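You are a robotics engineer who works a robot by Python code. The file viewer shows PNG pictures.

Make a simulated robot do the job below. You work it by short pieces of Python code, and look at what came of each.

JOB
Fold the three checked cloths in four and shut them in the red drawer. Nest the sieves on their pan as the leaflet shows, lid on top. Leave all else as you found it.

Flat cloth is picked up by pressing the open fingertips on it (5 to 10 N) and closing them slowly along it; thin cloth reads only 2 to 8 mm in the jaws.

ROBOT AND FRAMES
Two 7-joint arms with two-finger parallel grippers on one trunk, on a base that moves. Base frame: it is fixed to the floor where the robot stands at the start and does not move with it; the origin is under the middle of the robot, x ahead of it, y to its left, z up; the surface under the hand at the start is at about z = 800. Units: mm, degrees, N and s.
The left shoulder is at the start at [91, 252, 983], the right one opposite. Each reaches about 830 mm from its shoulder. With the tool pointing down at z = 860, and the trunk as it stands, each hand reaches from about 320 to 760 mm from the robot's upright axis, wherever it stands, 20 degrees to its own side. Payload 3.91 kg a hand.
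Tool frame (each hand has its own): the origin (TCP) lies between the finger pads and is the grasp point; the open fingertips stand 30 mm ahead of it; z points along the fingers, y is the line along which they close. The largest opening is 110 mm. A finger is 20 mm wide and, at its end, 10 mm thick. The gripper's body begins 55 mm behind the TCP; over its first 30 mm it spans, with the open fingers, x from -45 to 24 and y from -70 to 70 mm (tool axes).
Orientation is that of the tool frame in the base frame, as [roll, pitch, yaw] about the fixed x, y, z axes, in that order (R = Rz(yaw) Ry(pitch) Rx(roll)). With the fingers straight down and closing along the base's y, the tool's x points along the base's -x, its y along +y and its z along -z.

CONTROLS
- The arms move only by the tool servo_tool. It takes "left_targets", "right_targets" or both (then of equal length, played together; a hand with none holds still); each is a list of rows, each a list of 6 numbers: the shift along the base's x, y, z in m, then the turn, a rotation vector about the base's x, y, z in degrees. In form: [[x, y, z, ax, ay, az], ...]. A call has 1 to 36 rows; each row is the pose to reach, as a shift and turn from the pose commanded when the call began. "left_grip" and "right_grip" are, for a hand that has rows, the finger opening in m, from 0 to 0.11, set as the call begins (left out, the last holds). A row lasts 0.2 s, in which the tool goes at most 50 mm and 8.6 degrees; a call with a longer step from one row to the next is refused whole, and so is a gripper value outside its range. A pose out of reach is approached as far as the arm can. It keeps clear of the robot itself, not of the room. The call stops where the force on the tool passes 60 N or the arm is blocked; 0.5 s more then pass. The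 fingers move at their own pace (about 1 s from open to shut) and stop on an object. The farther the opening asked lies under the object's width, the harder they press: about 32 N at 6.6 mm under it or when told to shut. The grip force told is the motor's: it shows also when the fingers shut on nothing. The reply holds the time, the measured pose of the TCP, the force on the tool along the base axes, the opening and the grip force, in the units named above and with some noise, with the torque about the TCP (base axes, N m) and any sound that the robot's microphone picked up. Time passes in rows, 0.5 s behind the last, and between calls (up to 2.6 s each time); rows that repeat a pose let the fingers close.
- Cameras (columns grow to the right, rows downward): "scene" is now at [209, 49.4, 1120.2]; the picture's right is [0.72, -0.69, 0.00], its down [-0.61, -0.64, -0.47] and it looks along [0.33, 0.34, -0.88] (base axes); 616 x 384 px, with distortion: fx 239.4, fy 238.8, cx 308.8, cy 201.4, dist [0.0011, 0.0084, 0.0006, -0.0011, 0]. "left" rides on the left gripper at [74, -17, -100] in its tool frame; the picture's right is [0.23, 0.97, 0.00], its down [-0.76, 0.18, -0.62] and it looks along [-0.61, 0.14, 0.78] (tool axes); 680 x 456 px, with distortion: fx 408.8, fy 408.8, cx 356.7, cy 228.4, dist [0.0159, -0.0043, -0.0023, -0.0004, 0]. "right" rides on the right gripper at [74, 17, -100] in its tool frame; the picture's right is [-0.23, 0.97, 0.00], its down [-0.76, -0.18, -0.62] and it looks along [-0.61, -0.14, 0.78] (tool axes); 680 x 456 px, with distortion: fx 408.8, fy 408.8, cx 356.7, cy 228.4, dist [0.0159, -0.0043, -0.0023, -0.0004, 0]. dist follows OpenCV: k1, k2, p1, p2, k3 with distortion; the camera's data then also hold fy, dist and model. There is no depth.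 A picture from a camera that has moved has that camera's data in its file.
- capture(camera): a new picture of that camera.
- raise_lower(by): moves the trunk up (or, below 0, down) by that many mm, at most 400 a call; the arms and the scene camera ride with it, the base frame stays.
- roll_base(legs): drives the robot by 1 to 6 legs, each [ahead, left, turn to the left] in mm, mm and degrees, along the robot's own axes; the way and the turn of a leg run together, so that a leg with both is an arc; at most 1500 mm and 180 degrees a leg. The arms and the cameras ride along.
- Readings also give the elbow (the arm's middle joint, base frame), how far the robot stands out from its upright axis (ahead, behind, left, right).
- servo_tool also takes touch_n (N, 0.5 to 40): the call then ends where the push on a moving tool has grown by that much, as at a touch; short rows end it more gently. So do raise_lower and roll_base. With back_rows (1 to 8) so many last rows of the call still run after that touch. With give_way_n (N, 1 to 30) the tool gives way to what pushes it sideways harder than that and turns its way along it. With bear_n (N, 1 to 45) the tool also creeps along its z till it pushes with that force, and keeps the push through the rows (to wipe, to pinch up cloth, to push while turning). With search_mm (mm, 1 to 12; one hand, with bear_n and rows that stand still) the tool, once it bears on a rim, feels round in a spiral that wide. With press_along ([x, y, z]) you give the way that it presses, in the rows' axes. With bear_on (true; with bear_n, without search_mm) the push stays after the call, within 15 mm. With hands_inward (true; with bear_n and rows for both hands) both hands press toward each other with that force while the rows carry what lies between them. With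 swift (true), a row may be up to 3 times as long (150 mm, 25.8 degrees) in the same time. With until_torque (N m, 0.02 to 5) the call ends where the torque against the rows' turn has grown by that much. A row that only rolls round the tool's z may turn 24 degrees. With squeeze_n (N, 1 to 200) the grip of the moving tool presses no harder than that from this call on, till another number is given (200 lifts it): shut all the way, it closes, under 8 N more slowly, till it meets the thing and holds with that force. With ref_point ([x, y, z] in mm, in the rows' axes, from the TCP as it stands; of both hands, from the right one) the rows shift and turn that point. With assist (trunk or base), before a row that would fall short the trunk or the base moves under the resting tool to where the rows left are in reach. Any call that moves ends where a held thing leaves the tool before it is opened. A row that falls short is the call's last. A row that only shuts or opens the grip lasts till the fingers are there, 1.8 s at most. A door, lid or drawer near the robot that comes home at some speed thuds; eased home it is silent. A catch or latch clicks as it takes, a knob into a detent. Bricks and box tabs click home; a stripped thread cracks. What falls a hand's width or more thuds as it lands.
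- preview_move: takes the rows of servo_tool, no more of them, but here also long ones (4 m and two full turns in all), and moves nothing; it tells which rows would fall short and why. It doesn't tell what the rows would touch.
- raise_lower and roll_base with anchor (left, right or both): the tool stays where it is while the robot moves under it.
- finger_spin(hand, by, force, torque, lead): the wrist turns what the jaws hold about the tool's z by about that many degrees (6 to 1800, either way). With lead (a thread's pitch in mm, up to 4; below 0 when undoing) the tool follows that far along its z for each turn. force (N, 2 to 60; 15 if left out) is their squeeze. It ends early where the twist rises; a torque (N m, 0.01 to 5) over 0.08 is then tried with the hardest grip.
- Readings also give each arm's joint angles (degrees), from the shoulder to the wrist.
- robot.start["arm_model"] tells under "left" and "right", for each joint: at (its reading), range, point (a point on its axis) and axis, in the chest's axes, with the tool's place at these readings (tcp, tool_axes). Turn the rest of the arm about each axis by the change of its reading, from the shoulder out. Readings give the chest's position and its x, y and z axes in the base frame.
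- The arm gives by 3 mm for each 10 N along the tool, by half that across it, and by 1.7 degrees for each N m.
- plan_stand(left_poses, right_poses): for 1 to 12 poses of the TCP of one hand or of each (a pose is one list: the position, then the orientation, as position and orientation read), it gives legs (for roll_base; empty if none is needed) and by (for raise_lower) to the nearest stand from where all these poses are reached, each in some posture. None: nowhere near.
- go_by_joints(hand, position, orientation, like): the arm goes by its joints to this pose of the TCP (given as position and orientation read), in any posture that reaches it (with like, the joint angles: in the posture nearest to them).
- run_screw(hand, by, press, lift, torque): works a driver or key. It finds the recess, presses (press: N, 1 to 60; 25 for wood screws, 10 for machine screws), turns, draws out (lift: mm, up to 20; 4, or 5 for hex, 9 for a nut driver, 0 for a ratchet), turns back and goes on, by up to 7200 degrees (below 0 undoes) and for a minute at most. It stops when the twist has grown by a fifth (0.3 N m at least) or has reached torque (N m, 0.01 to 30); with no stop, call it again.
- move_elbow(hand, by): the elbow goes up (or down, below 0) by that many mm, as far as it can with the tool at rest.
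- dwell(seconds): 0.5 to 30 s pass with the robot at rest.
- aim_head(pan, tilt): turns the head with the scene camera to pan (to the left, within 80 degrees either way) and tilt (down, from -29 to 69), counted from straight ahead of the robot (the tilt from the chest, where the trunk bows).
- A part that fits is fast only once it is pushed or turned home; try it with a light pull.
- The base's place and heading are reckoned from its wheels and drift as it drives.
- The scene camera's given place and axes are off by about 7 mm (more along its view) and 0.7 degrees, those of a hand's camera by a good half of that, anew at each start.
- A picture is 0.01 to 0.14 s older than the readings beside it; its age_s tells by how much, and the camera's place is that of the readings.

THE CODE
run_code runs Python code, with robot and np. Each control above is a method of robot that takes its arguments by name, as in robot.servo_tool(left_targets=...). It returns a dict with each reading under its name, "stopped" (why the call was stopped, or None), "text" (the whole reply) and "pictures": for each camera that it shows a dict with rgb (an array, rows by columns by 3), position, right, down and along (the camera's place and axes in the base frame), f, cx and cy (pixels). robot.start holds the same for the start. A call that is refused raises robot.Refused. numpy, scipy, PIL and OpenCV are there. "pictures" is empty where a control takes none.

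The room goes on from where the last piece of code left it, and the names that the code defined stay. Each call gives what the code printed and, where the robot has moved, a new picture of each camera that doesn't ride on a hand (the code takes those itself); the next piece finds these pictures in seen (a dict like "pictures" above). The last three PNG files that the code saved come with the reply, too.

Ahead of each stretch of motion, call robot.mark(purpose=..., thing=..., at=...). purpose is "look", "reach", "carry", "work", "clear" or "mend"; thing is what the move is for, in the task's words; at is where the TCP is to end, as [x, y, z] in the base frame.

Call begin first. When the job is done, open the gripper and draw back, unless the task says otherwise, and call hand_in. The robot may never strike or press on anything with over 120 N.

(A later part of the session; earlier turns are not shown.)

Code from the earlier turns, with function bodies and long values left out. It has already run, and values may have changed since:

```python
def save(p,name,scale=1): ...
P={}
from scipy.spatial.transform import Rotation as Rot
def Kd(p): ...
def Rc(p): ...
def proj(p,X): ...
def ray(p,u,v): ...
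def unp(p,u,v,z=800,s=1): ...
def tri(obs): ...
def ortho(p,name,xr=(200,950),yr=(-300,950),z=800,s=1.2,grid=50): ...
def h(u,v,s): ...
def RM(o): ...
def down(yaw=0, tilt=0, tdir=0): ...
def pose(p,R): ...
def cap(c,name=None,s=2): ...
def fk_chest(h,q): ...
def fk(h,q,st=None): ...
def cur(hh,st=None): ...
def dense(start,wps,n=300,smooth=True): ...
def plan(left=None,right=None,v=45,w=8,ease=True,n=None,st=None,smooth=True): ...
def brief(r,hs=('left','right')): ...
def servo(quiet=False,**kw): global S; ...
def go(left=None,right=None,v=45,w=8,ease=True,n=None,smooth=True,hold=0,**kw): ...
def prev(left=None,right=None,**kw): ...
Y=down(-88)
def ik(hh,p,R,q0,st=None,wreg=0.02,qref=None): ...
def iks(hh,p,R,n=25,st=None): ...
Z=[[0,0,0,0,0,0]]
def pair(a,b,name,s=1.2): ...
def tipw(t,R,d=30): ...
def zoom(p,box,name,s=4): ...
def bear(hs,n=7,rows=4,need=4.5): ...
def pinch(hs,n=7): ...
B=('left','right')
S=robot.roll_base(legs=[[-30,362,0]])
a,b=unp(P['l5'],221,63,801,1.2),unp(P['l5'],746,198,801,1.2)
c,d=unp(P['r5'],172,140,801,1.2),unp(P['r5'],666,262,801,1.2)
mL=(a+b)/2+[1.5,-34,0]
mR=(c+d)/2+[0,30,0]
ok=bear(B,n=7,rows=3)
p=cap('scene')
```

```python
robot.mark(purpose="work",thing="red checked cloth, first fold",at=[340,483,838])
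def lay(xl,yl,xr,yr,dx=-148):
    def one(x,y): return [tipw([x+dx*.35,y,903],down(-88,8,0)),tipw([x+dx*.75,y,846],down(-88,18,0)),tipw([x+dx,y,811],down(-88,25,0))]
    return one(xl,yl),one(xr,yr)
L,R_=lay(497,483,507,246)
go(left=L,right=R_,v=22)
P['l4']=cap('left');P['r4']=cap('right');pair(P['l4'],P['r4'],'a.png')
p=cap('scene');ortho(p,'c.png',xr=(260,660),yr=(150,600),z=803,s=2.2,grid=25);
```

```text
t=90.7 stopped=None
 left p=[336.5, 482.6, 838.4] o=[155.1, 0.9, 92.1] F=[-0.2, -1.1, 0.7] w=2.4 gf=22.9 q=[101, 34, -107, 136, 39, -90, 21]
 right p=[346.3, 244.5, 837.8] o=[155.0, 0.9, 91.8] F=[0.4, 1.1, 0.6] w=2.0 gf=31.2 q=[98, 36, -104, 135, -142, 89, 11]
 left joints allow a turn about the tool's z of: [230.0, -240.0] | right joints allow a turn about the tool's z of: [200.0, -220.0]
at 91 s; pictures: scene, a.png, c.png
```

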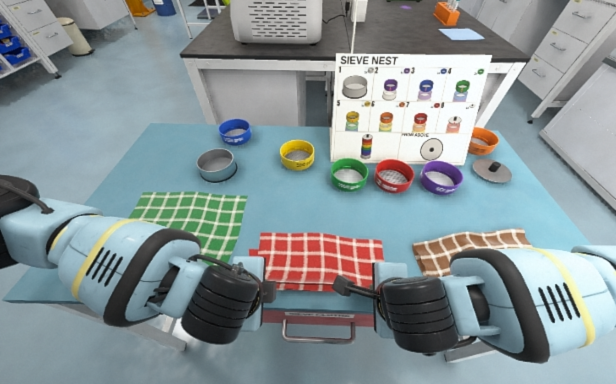

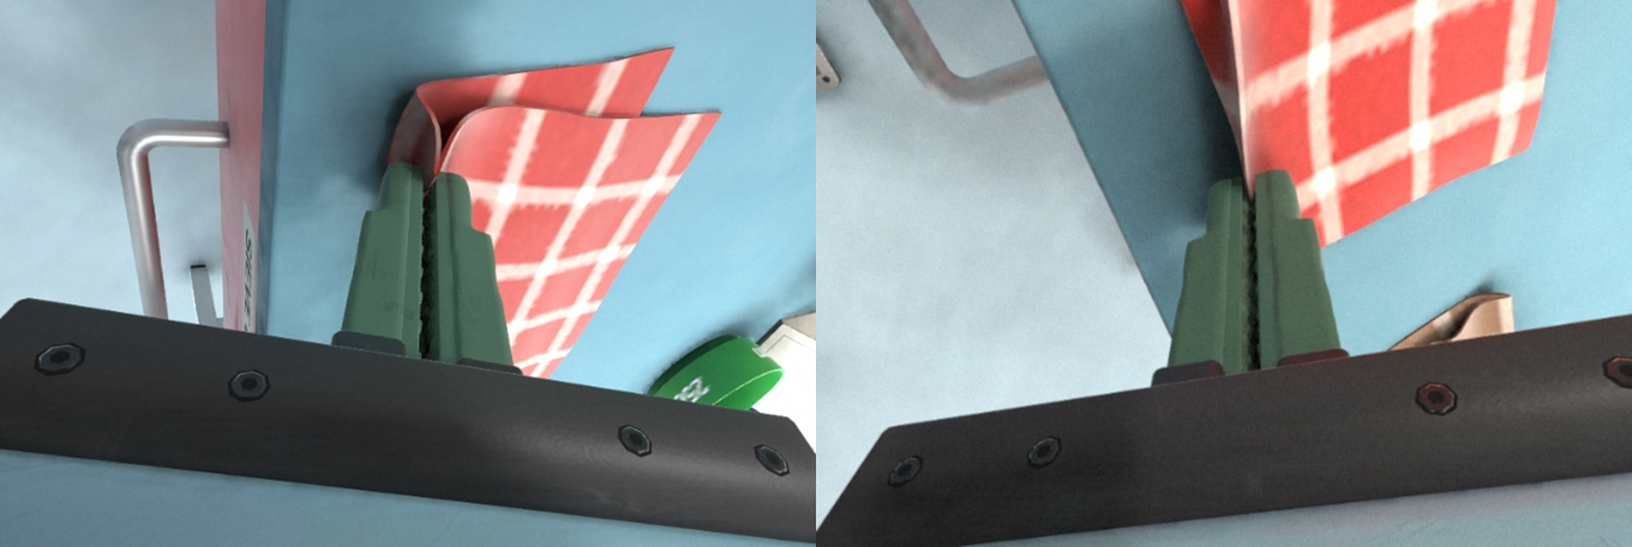

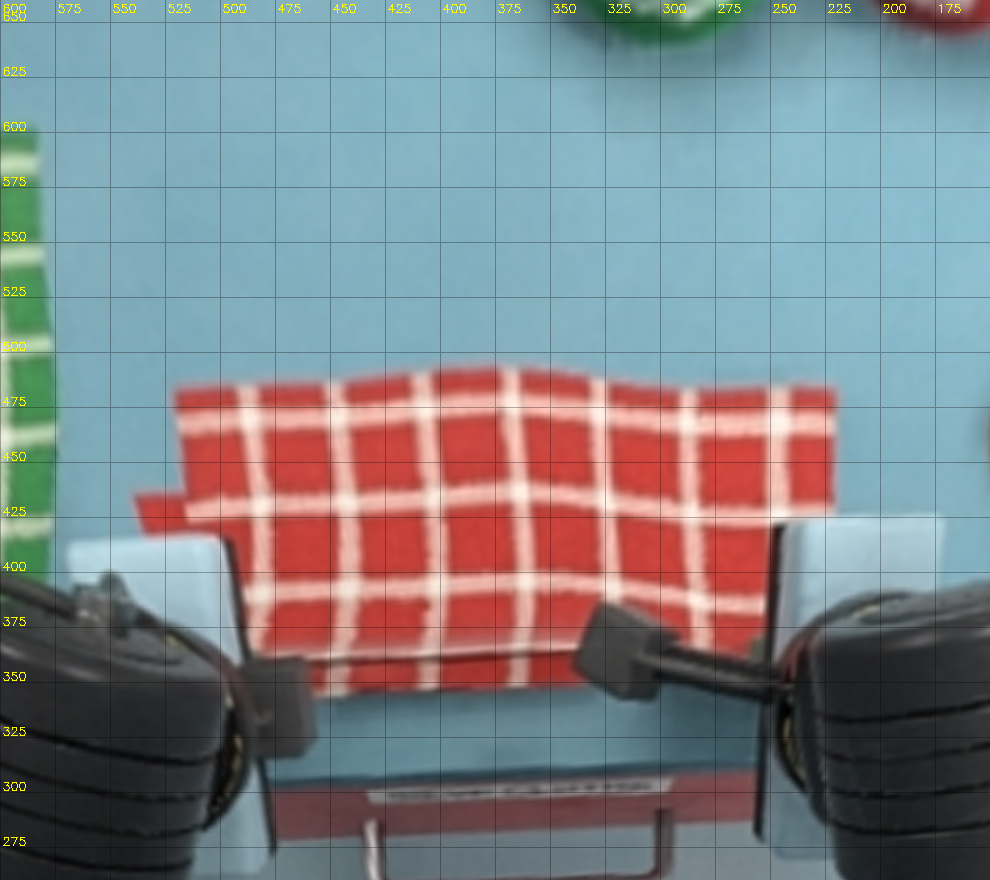

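```python
robot.mark(purpose="mend",thing="red checked cloth, left end of the fold",at=[366,483,833])
go(left=[tipw([358,483,815],down(-88,12,0)),tipw([368,483,806],Y)],right=[tipw([368,245,813],down(-88,14,0)),tipw([378,245,809],down(-88,6,0))],v=10)
P['l4']=cap('left');P['r4']=cap('right');pair(P['l4'],P['r4'],'b.png')
```

```text
t=92.1 stopped=None
 left p=[368.5, 482.6, 839.1] o=[179.9, 0.4, 91.9] F=[-0.4, -1.4, 7.3] w=2.4 gf=23.8 q=[104, 35, -100, 119, 74, -80, -2]
 right p=[375.1, 245.8, 838.9] o=[173.8, 0.3, 92.0] F=[0.0, 0.5, 0.3] w=2.0 gf=31.0 q=[102, 35, -98, 121, -114, 82, -4]
 left joints allow a turn about the tool's z of: [170.0, -180.0] | right joints allow a turn about the tool's z of: [200.0, -180.0]
at 92 s; pictures: scene, b.png
```

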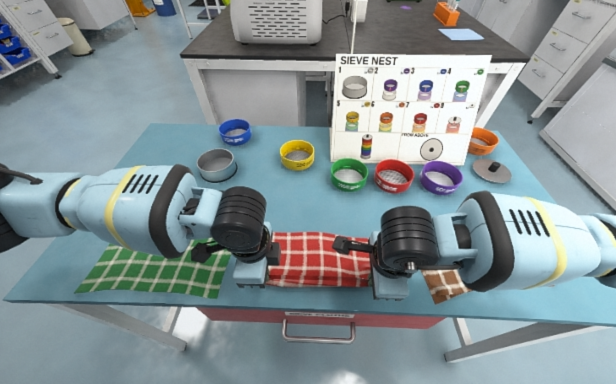

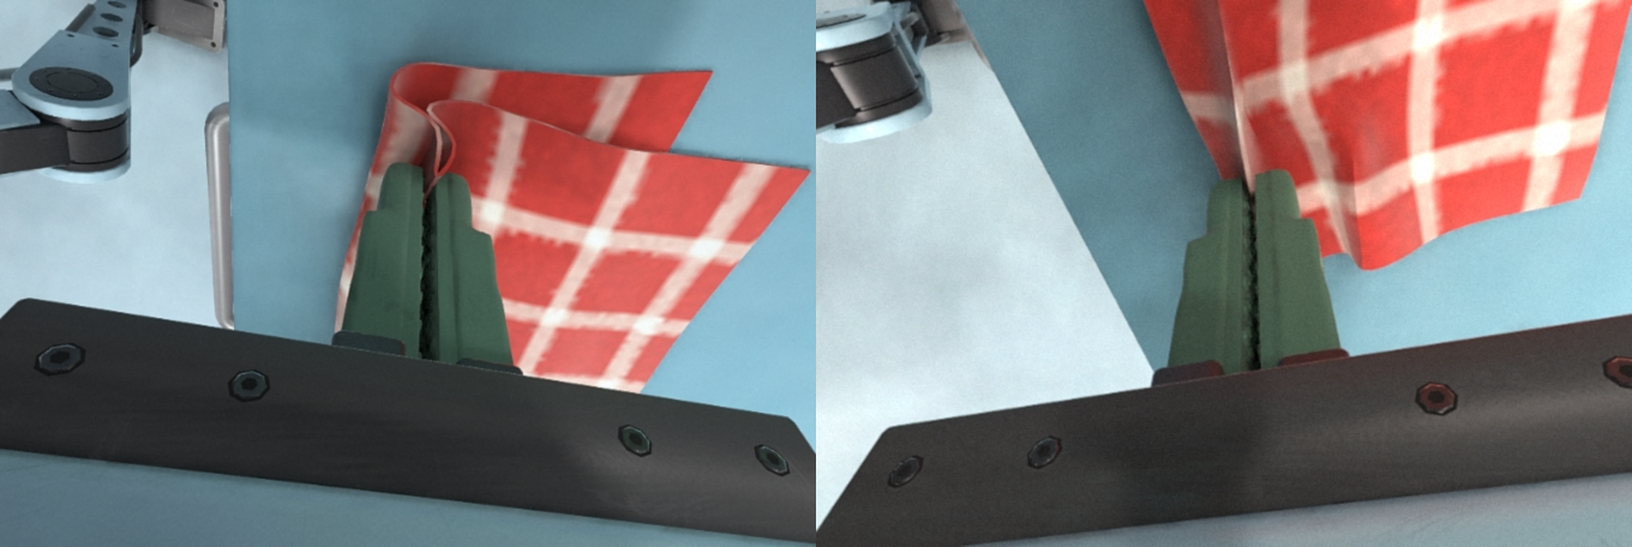

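```python
servo(left_targets=Z*4,bear_n=3,left_grip=.046)
P['l4']=cap('left','a.png',1.5)
ortho(P['l4'],'b.png',xr=(290,530),yr=(340,580),z=805,s=3.5,grid=10);
```

```text
t=93.7 stopped=None
 left p=[368.5, 483.6, 833.3] o=[-179.9, -0.2, 92.0] F=[0.0, 0.1, 0.2] w=46.2 gf=0.0 q=[104, 35, -100, 118, 73, -80, -2]
 left joints allow a turn about the tool's z of: [170.0, -180.0]
at 94 s; pictures: scene, a.png, b.png
```

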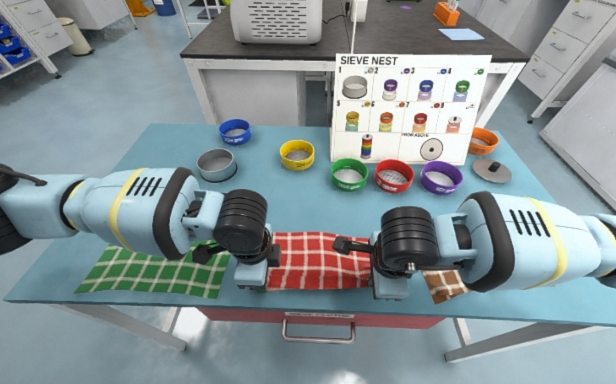

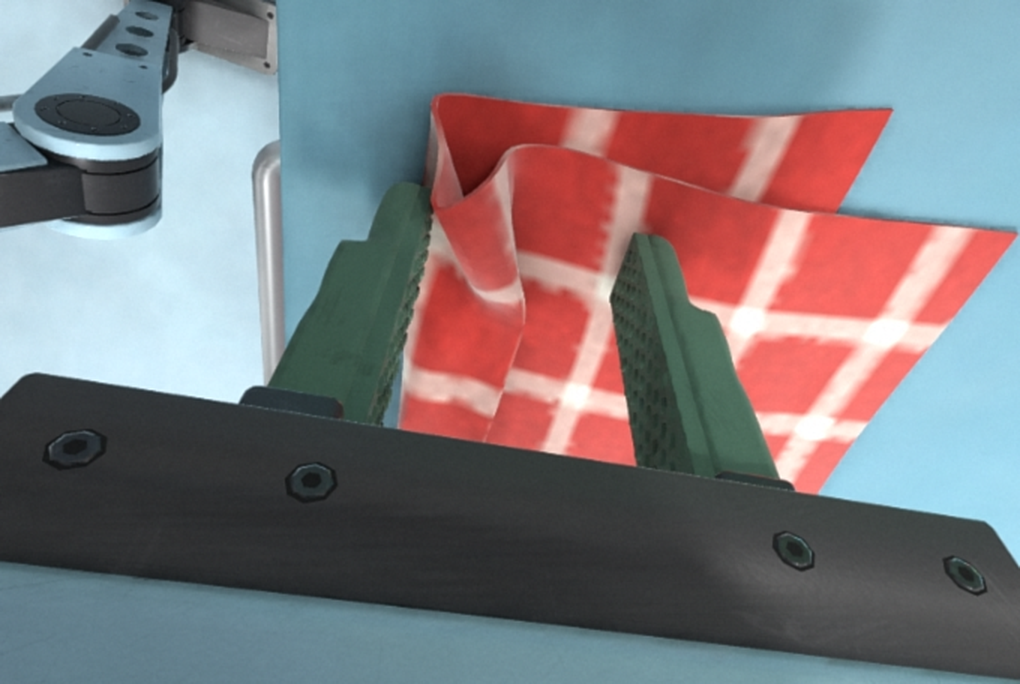

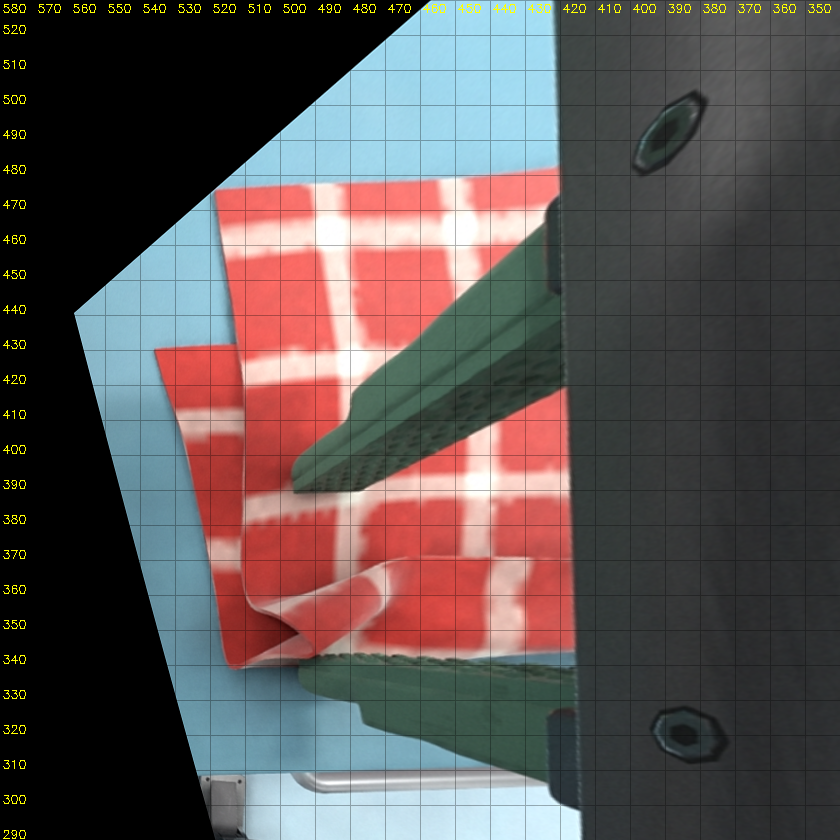

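```python
robot.mark(purpose="mend",thing="red checked cloth, crest on the middle line",at=[364,452,842])
go(left=[([368,478,843],Y),([365,452,842],Y)],v=15,quiet=True)
P['l4']=cap('left','b.png',1.5)
servo(left_targets=Z,left_grip=0)
P['l4']=cap('left','a.png',1.5)
```

```text
t=100.1 stopped=None
 left p=[365.1, 451.8, 842.2] o=[-180.0, 0.2, 92.0] F=[-0.2, 0.1, 0.1] w=0.0 gf=3.5 q=[104, 30, -99, 117, 74, -82, 2]
 left joints allow a turn about the tool's z of: [170.0, -180.0]
at 100 s; pictures: scene, b.png, a.png
```

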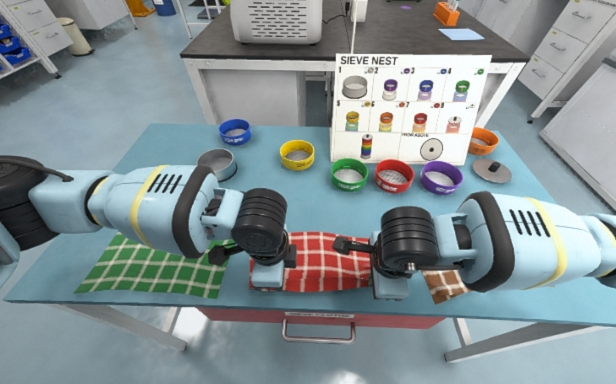

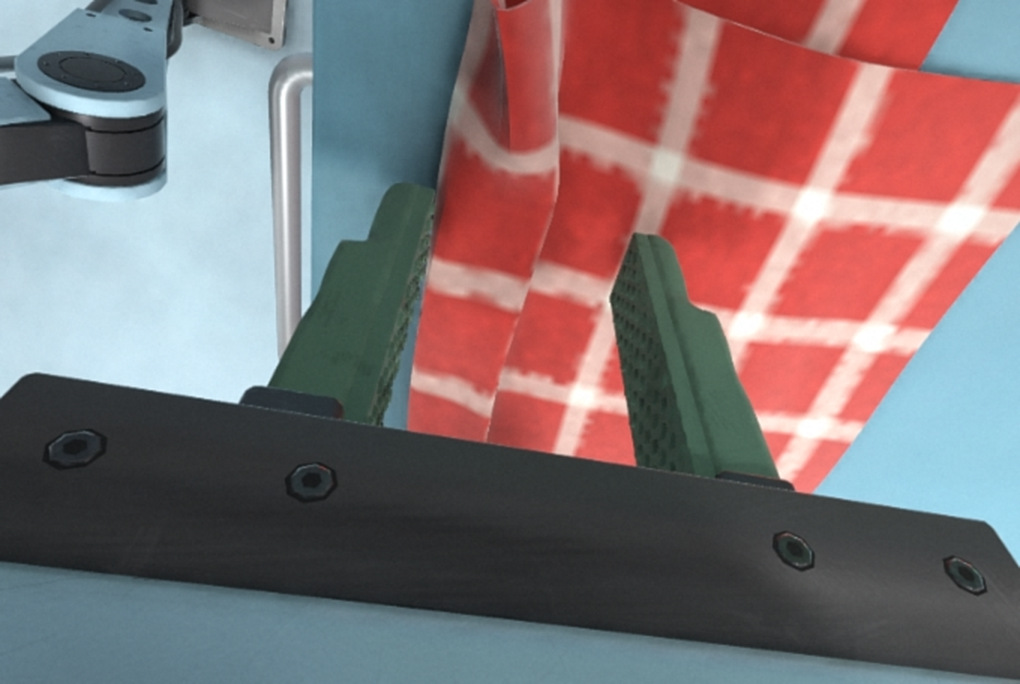

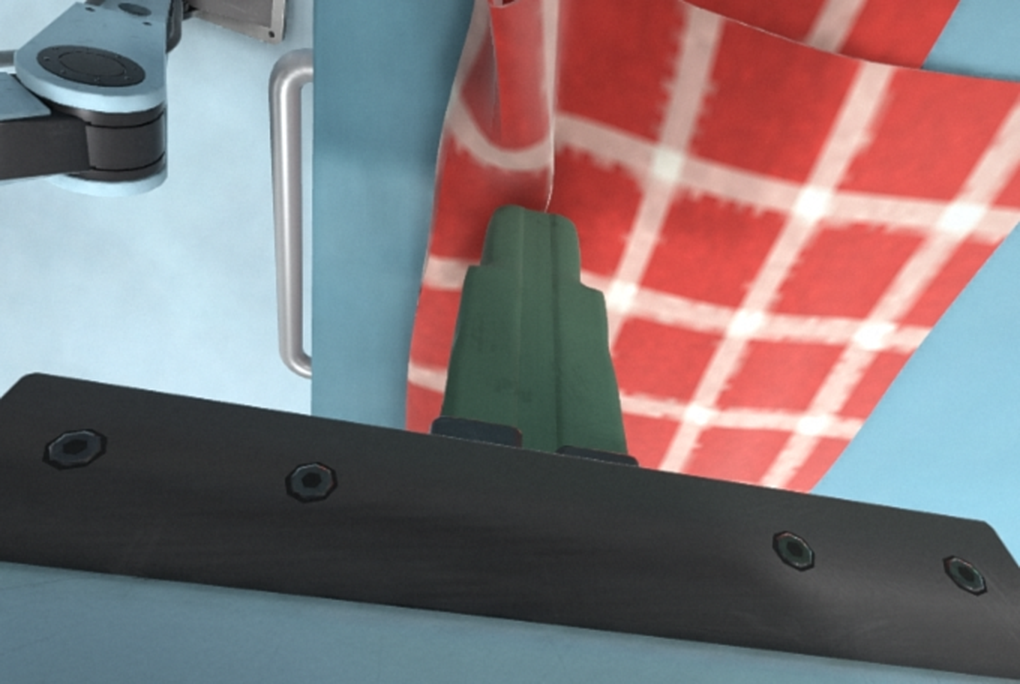

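```python
robot.mark(purpose="mend",thing="red checked cloth, raise the crest",at=[358,246,890])
go(left=[([362,448,856],Y),([360,440,858],Y)],right=[([366,246,862],Y),([356,248,890],Y)],left_grip=.06,v=15,squeeze_n=200)
P['l4']=cap('left');P['r4']=cap('right');pair(P['l4'],P['r4'],'b.png')
zoom(cap('scene'),(200,170,440,380),'c.png')
```

```text
t=101.5 stopped=None
 left p=[360.2, 440.4, 857.9] o=[-180.0, -0.1, 92.0] F=[-0.1, 0.2, 0.0] w=60.4 gf=0.0 q=[105, 28, -97, 118, 76, -84, 4]
 right p=[355.4, 247.5, 889.8] o=[179.9, -0.2, 92.0] F=[0.2, 0.1, 0.0] w=2.2 gf=31.5 q=[105, 36, -92, 124, -102, 87, -4]
 left joints allow a turn about the tool's z of: [180.0, -180.0] | right joints allow a turn about the tool's z of: [180.0, -170.0]
at 101 s; pictures: scene, b.png, c.png
```

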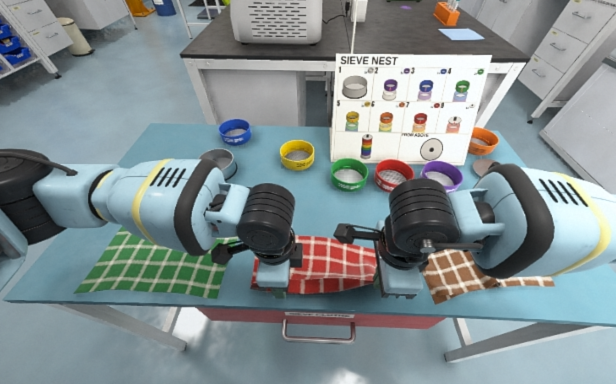

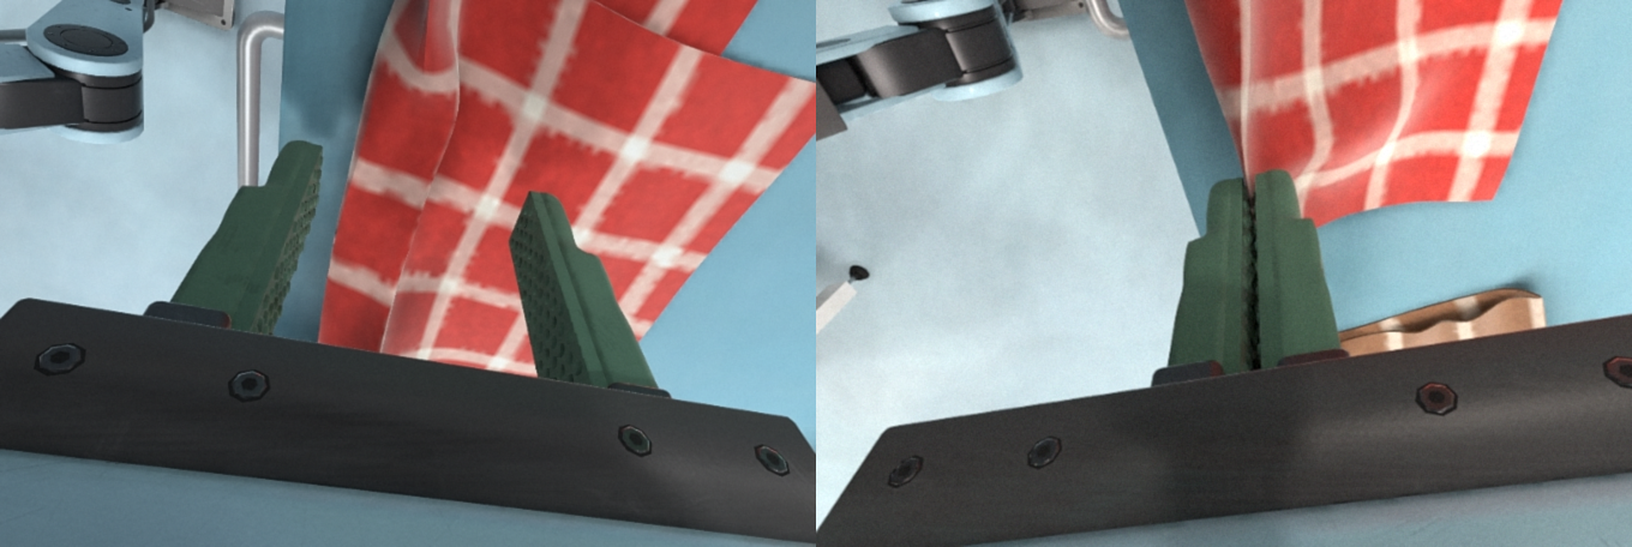

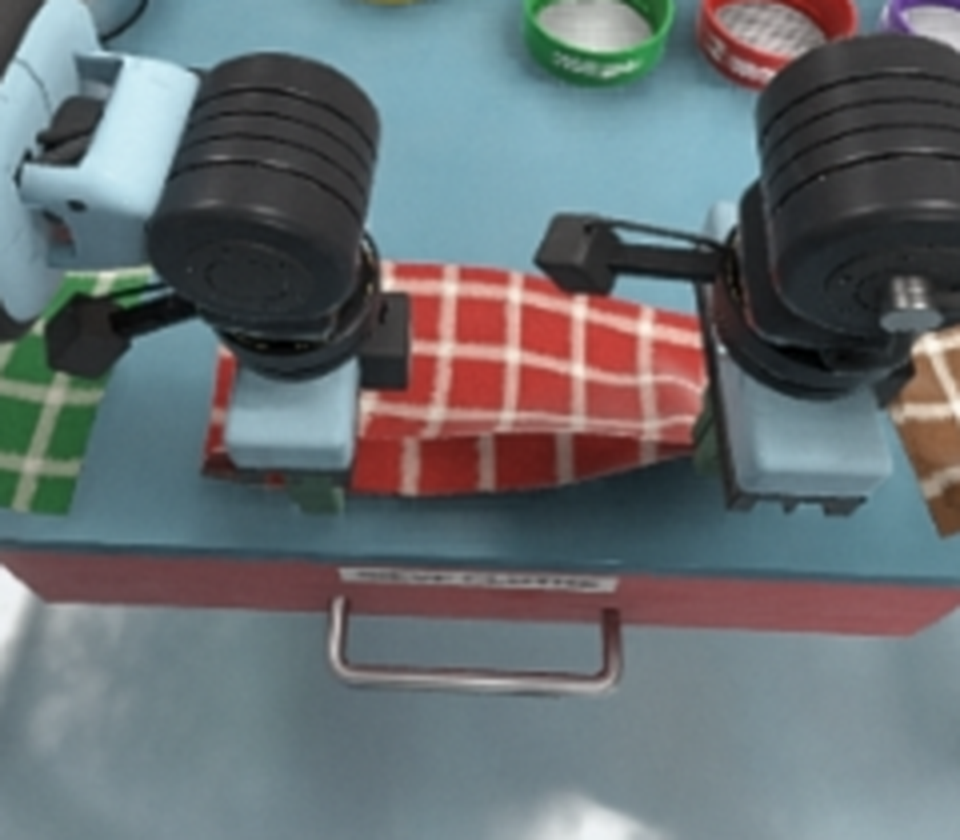

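```python
p=cap('scene')
def zs(u,v,box=(200,170),s=4): return (box[0]+(u+.5)/s-.5,box[1]+(v+.5)/s-.5)
print(tri([(P['l4'],*h(394,297,1.2)),(p,*zs(412,437))]))
print(tri([(P['l4'],*h(330,277,1.2)),(p,*zs(408,494))]))
for z in (805,815,825): print(z,unp(P['l4'],428,200,z,1.2).round(),unp(P['l4'],394,297,z,1.2).round(),unp(P['l4'],457,85,z,1.2).round())
save(P['l4'],'a.png',2)
```

```text
(array([358.95616141, 401.94813987, 829.73245569]), [0.8293601781348835, 0.8293601781347671])
(array([334.10207839, 400.84574184, 823.21236056]), [1.3538279668063231, 1.353827966806435])
805 [363. 429. 805.] [362. 381. 805.] [361. 469. 805.]
815 [362. 434. 815.] [360. 390. 815.] [360. 472. 815.]
825 [360. 440. 825.] [359. 398. 825.] [359. 475. 825.]
at 101 s; pictures: a.png
```

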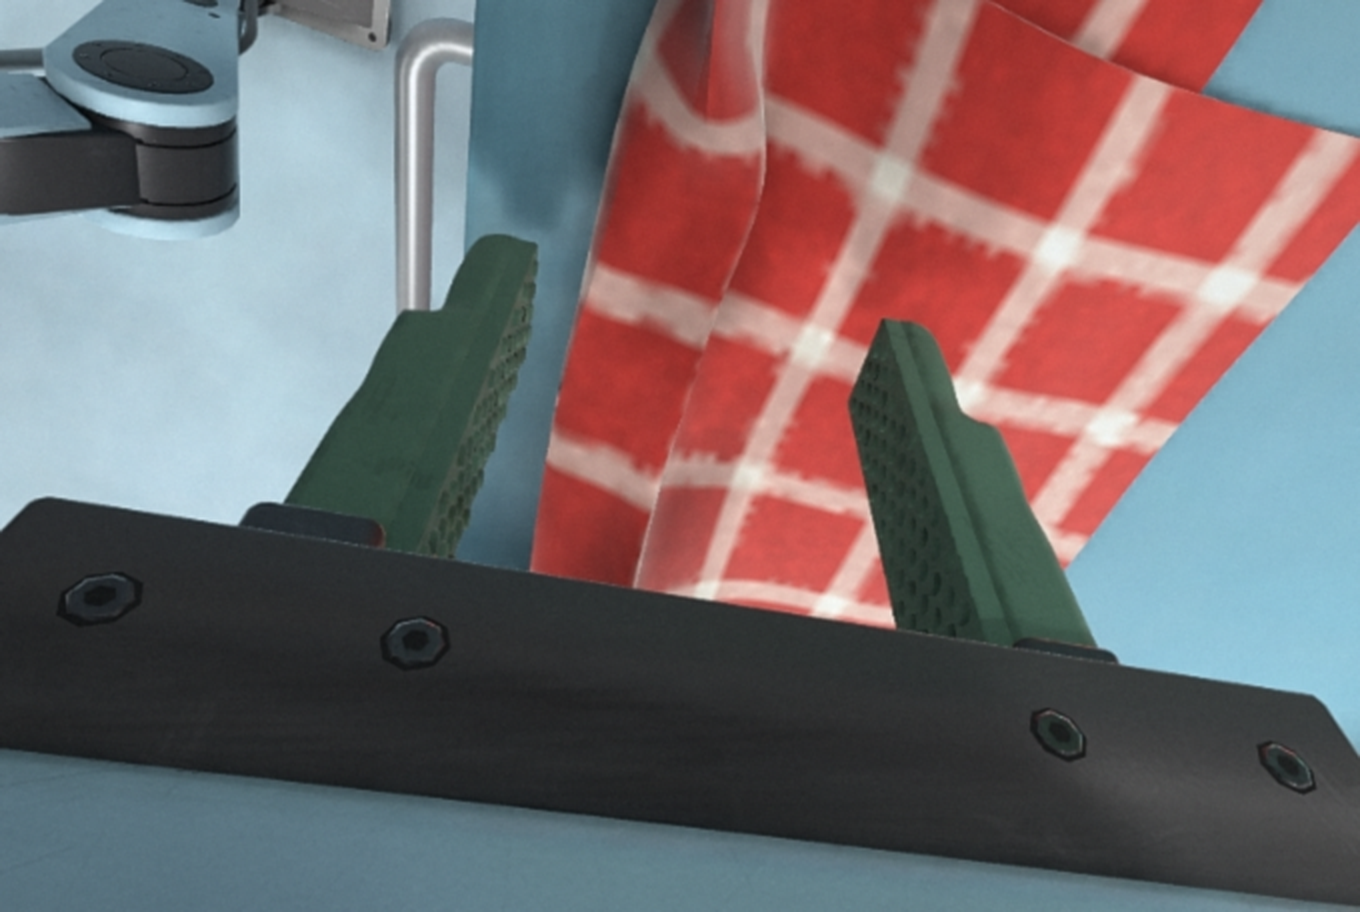

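```python
robot.mark(purpose="mend",thing="red checked cloth, raise the crest",at=[345,258,935])
go(right=[([345,258,935],Y)],v=15)
P['l4']=cap('left','a.png',2)
p=cap('scene');zoom(p,(200,170,440,380),'c.png')
```

```text
t=102.9 stopped=None
 right p=[345.8, 257.7, 935.1] o=[-179.7, 0.3, 91.9] F=[0.3, 0.0, -0.2] w=2.2 gf=31.4 q=[111, 34, -89, 126, -94, 91, -1]
 right joints allow a turn about the tool's z of: [170.0, -170.0]
at 103 s; pictures: scene, a.png, c.png
```

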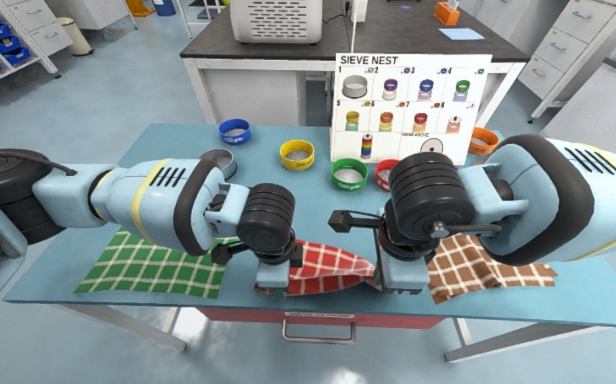

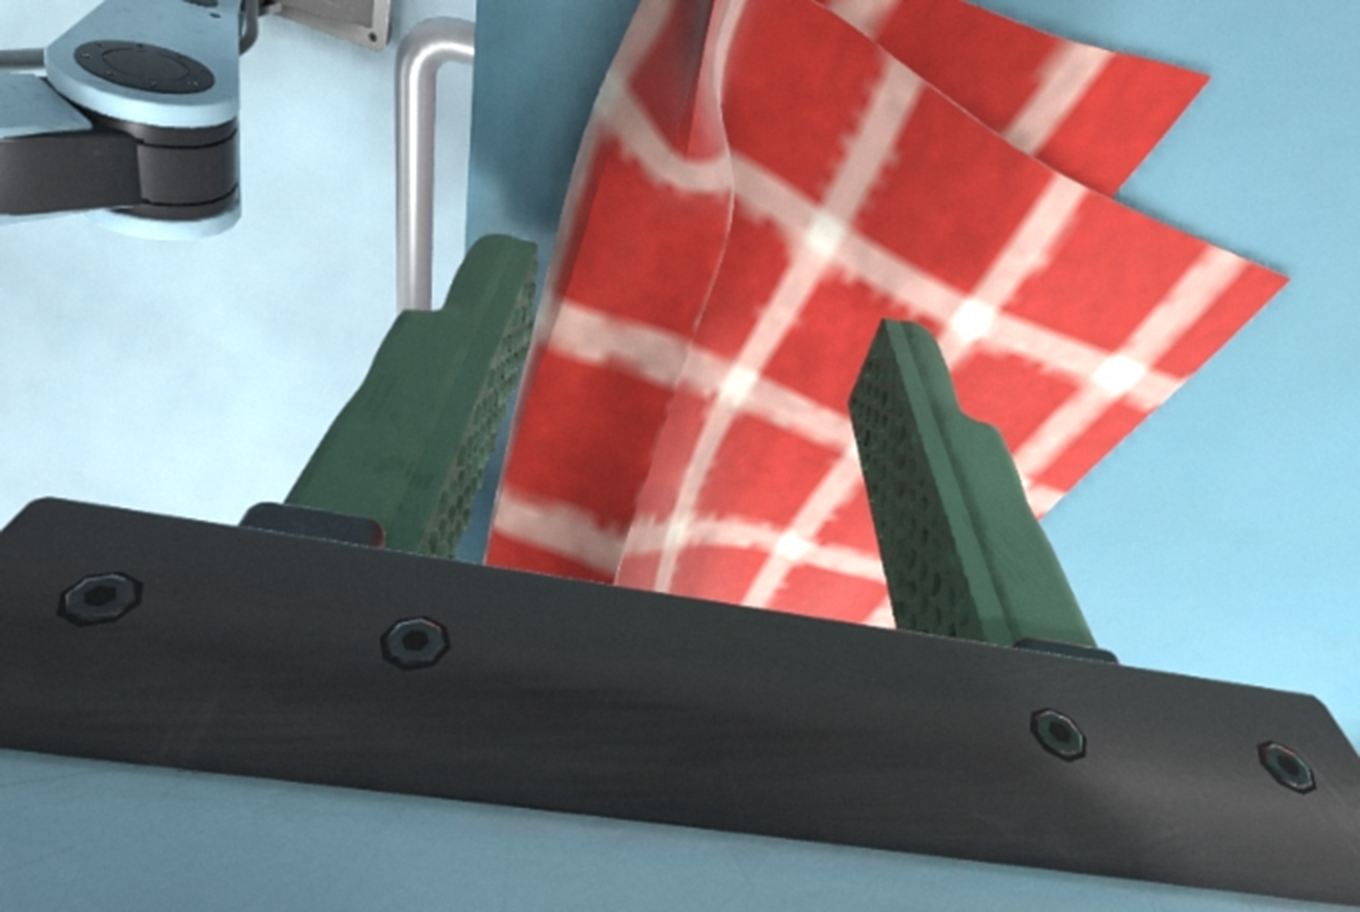

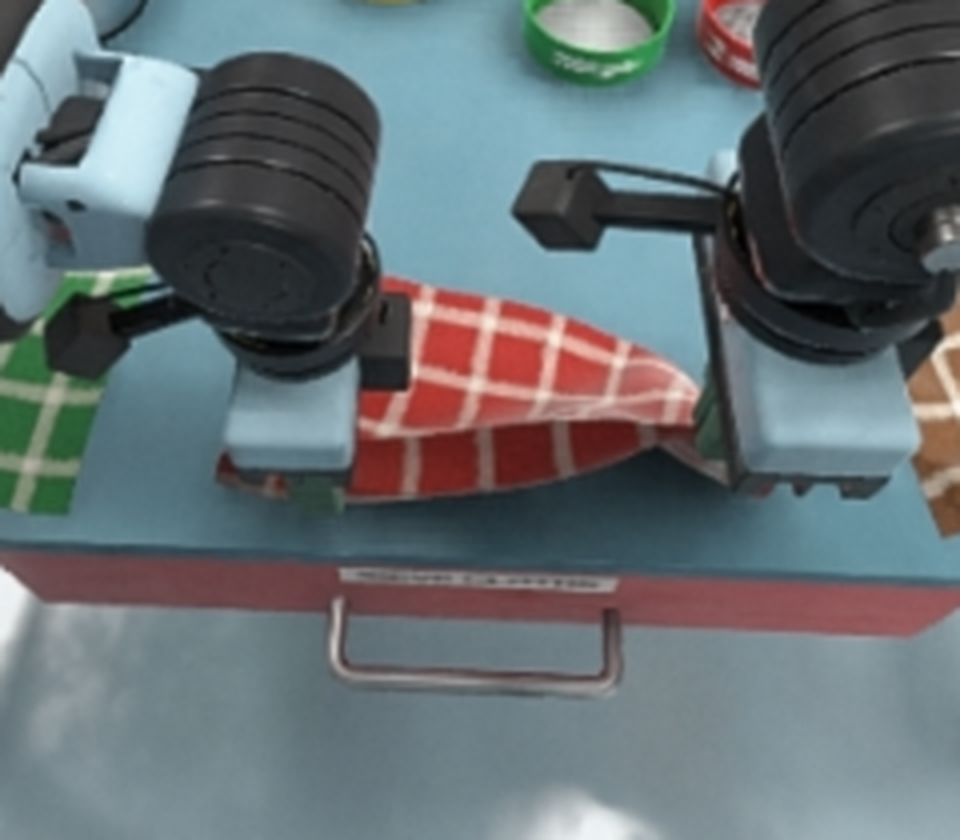

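```python
print(tri([(P['l4'],*h(625,555,2)),(p,*zs(413,430))]))
for z in (815,825,835): print(z,unp(P['l4'],683,365,z,2).round(),unp(P['l4'],545,325,z,2).round())
robot.mark(purpose="mend",thing="red checked cloth, crest on the middle line",at=[354,438,842])
go(left=[([352,438,842],Y)],v=10,quiet=True)
servo(left_targets=Z,left_grip=0)
P['l4']=cap('left','a.png',1.5)
```

```text
(array([354.31419532, 400.76648877, 848.08934138]), [1.5673640775897721, 1.5673640775895998])
815 [357. 425. 815.] [329. 427. 815.]
825 [356. 431. 825.] [330. 433. 825.]
835 [355. 438. 835.] [331. 439. 835.]
t=104.9 stopped=None
 left p=[351.1, 437.6, 842.4] o=[-180.0, -0.1, 92.0] F=[0.0, -0.4, 0.4] w=2.7 gf=31.9 q=[103, 27, -98, 118, 74, -83, 5]
 left joints allow a turn about the tool's z of: [180.0, -180.0]
at 105 s; pictures: scene, a.png
```

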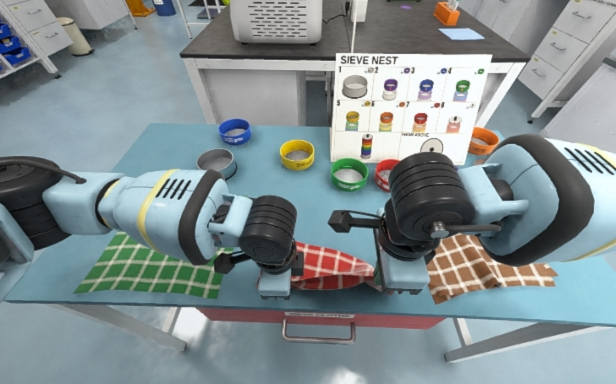

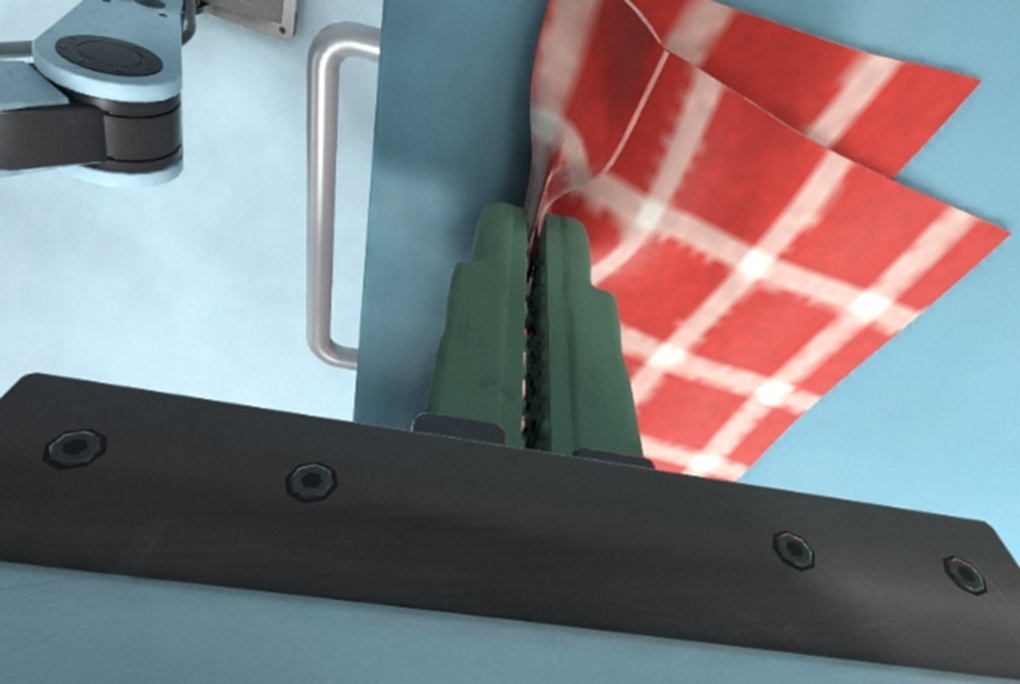

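```python
robot.mark(purpose="work",thing="red checked cloth, first fold",at=[497,462,972])
RX=Rot.from_euler('x',8,degrees=True)
go(left=[tipw([400,452,885],RX*Y),tipw([492,463,938],RX*Y)],right=[tipw([400,262,925],Y),tipw([500,266,941],Y)],v=25)
P['l4']=cap('left');P['r4']=cap('right');pair(P['l4'],P['r4'],'a.png')
zoom(cap('scene'),(200,130,440,340),'c.png')
```

```text
t=107.5 stopped=None
 left p=[492.6, 459.6, 967.2] o=[179.2, -7.9, 92.0] F=[0.2, 0.0, -0.1] w=2.7 gf=32.2 q=[118, 22, -92, 91, 89, -96, -18]
 right p=[499.5, 266.7, 971.2] o=[179.8, -0.3, 92.5] F=[0.2, 0.3, 0.1] w=2.2 gf=30.9 q=[114, 25, -87, 91, -91, 93, -27]
 left joints allow a turn about the tool's z of: [150.0, -190.0] | right joints allow a turn about the tool's z of: [200.0, -140.0]
at 108 s; pictures: scene, a.png, c.png
```

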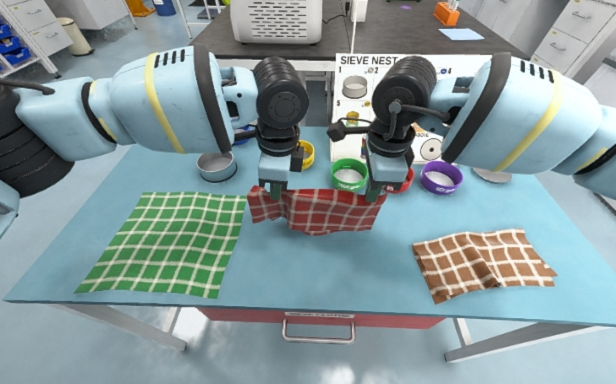

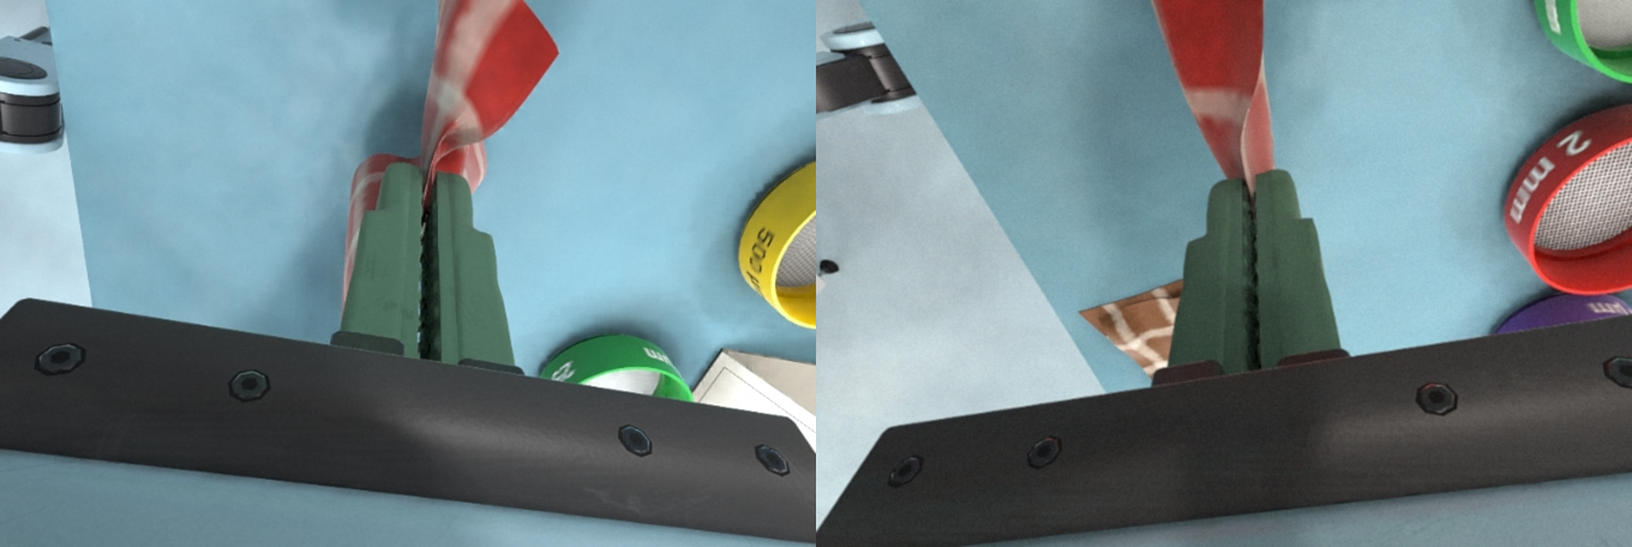

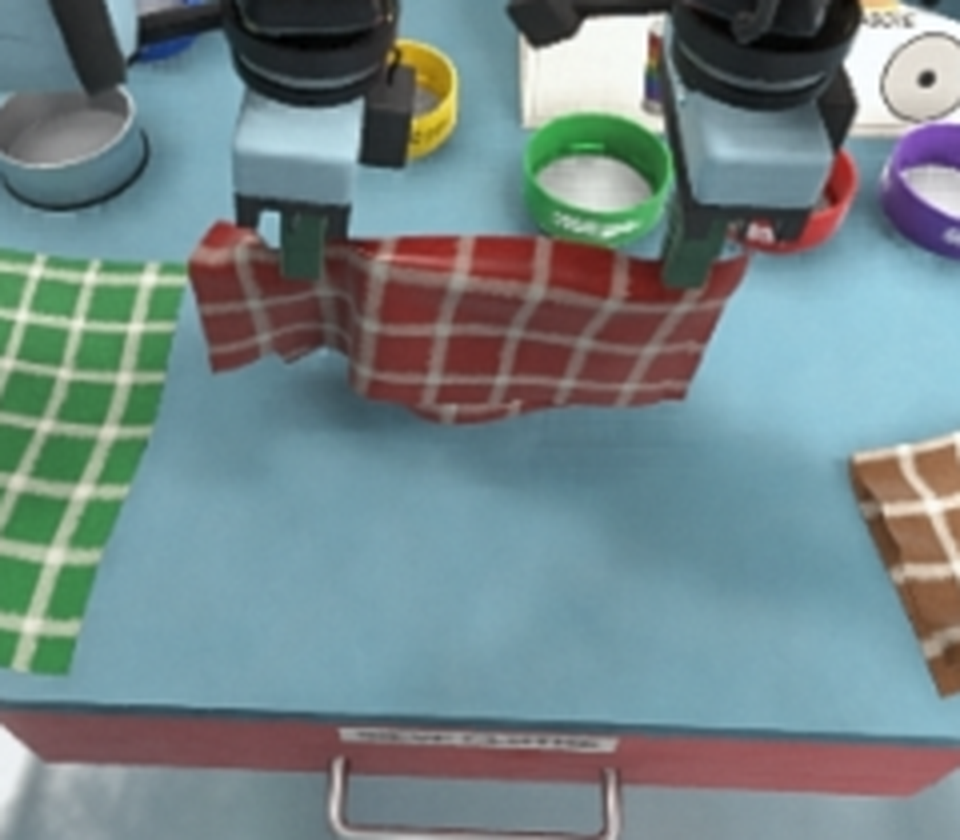

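```python
robot.mark(purpose="work",thing="red checked cloth, first fold",at=[340,462,838])
RX=Rot.from_euler('x',9,degrees=True)
L=[tipw([452,464,905],RX*down(-88,8,0)),tipw([392,465,848],RX*down(-88,19,0)),tipw([350,465,812],RX*down(-88,28,0))]
R_=[tipw([459,265,907],down(-88,8,0)),tipw([399,265,848],down(-88,19,0)),tipw([357,265,811],down(-88,28,0))]
prev(left=L,right=R_,v=22)
go(left=L,right=R_,v=22)
P['l4']=cap('left');P['r4']=cap('right');pair(P['l4'],P['r4'],'a.png')
p=cap('scene');ortho(p,'c.png',xr=(260,660),yr=(150,600),z=803,s=2.2,grid=25);
```

```text
11 rows: every row is in reach
t=111.1 stopped=None
 left p=[335.6, 460.8, 839.0] o=[152.3, -8.1, 91.5] F=[0.0, -1.0, 0.6] w=2.7 gf=32.6 q=[106, 22, -112, 132, 44, -97, 26]
 right p=[342.7, 265.0, 837.9] o=[152.2, 1.0, 91.6] F=[0.3, 0.8, 0.8] w=2.2 gf=31.4 q=[100, 31, -106, 134, -144, 92, 16]
 left joints allow a turn about the tool's z of: [190.0, -170.0] | right joints allow a turn about the tool's z of: [190.0, -230.0]
at 111 s; pictures: scene, a.png, c.png
```

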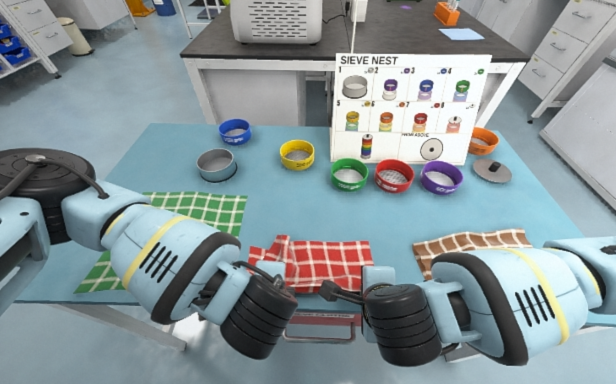

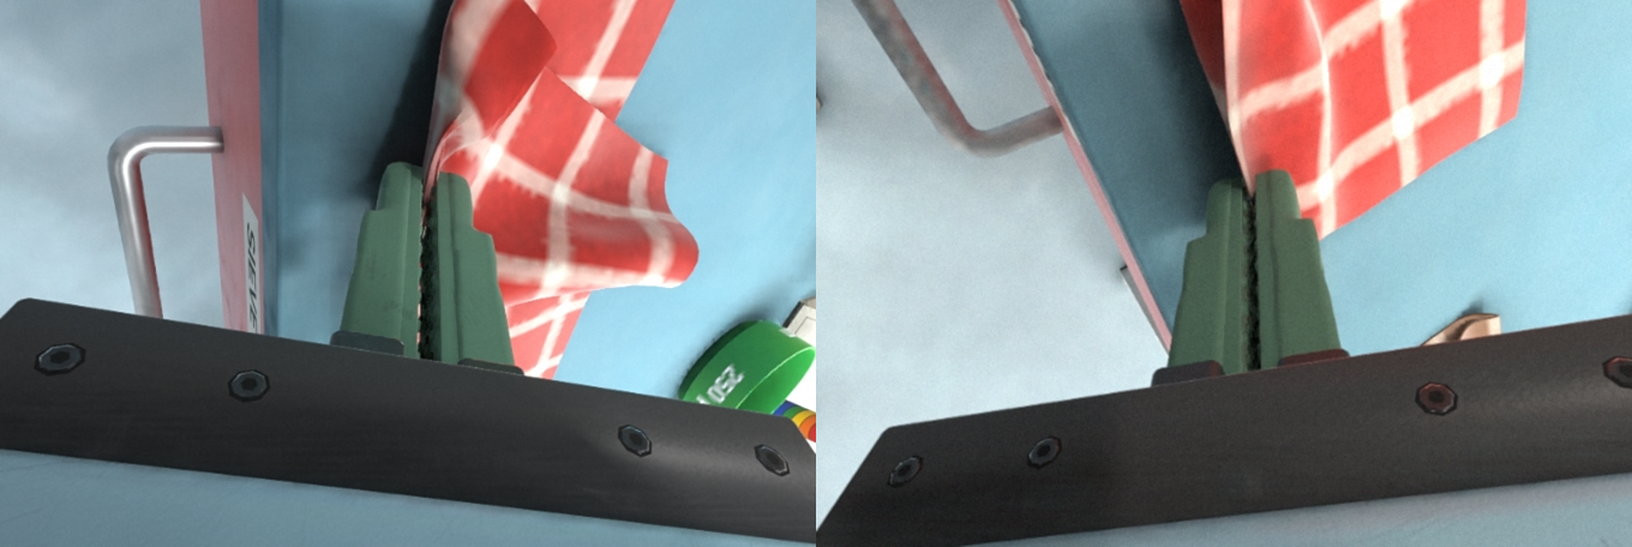

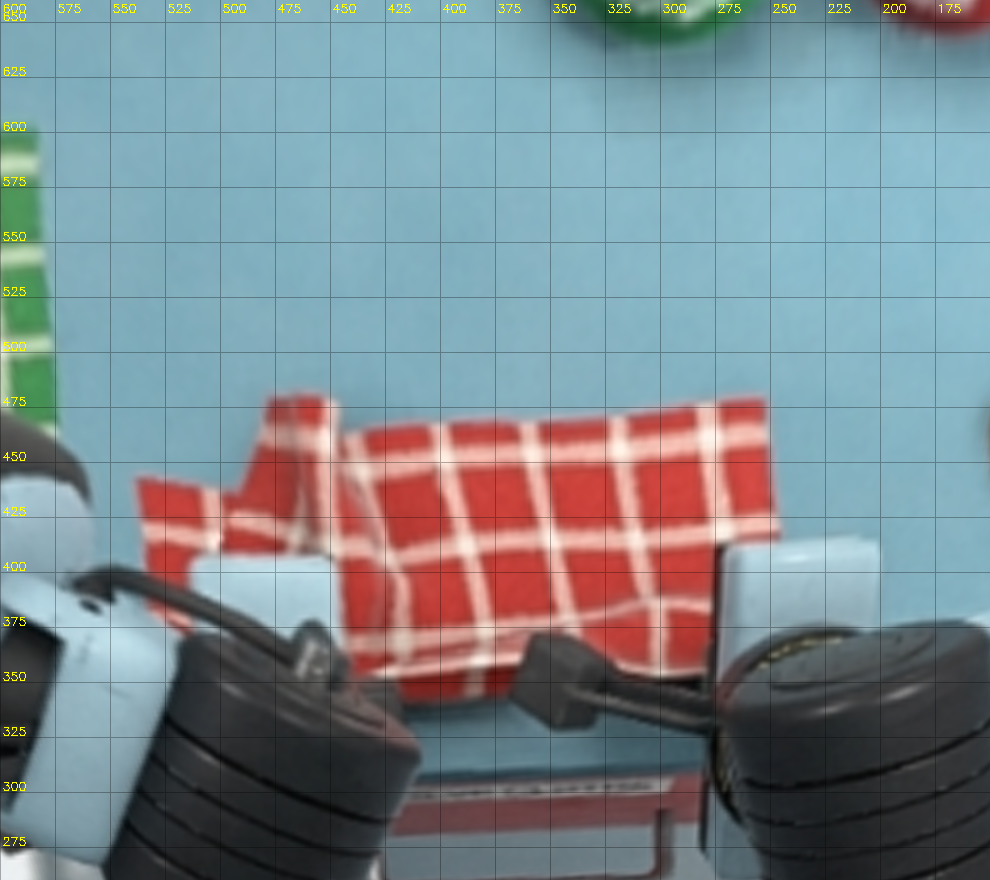

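```python
robot.mark(purpose="clear",thing="red checked cloth",at=[400,500,930])
pl,Rl=cur('left');pr,Rr=cur('right')
servo(left_targets=[[-.003,0,.006,0,0,0],[-.008,0,.012,0,0,0]],right_targets=[[-.003,0,.006,0,0,0],[-.008,0,.012,0,0,0]],left_grip=.06,right_grip=.06,quiet=True)
go(left=[(pl+[-12,0,50],down(-88,18,0)),([400,520,930],Y)],right=[(pr+[-12,0,50],down(-88,18,0)),([400,235,930],Y)],v=35)
P['l4']=cap('left','a.png',1.5);P['r4']=cap('right','b.png',1.5)
p=cap('scene');ortho(p,'c.png',xr=(260,660),yr=(150,600),z=803,s=2.2,grid=25);
```

```text
t=114.1 stopped=None
 left p=[400.4, 520.0, 931.1] o=[-179.6, 0.0, 92.1] F=[-0.2, 0.0, 0.0] w=59.7 gf=0.1 q=[114, 41, -93, 119, 87, -87, -10]
 right p=[400.2, 235.4, 930.4] o=[179.9, 0.0, 91.9] F=[-0.1, 0.4, 0.1] w=60.0 gf=0.0 q=[110, 37, -88, 117, -95, 90, -12]
 left joints allow a turn about the tool's z of: [160.0, -180.0] | right joints allow a turn about the tool's z of: [180.0, -160.0]
at 114 s; pictures: scene, a.png, b.png, c.png
```

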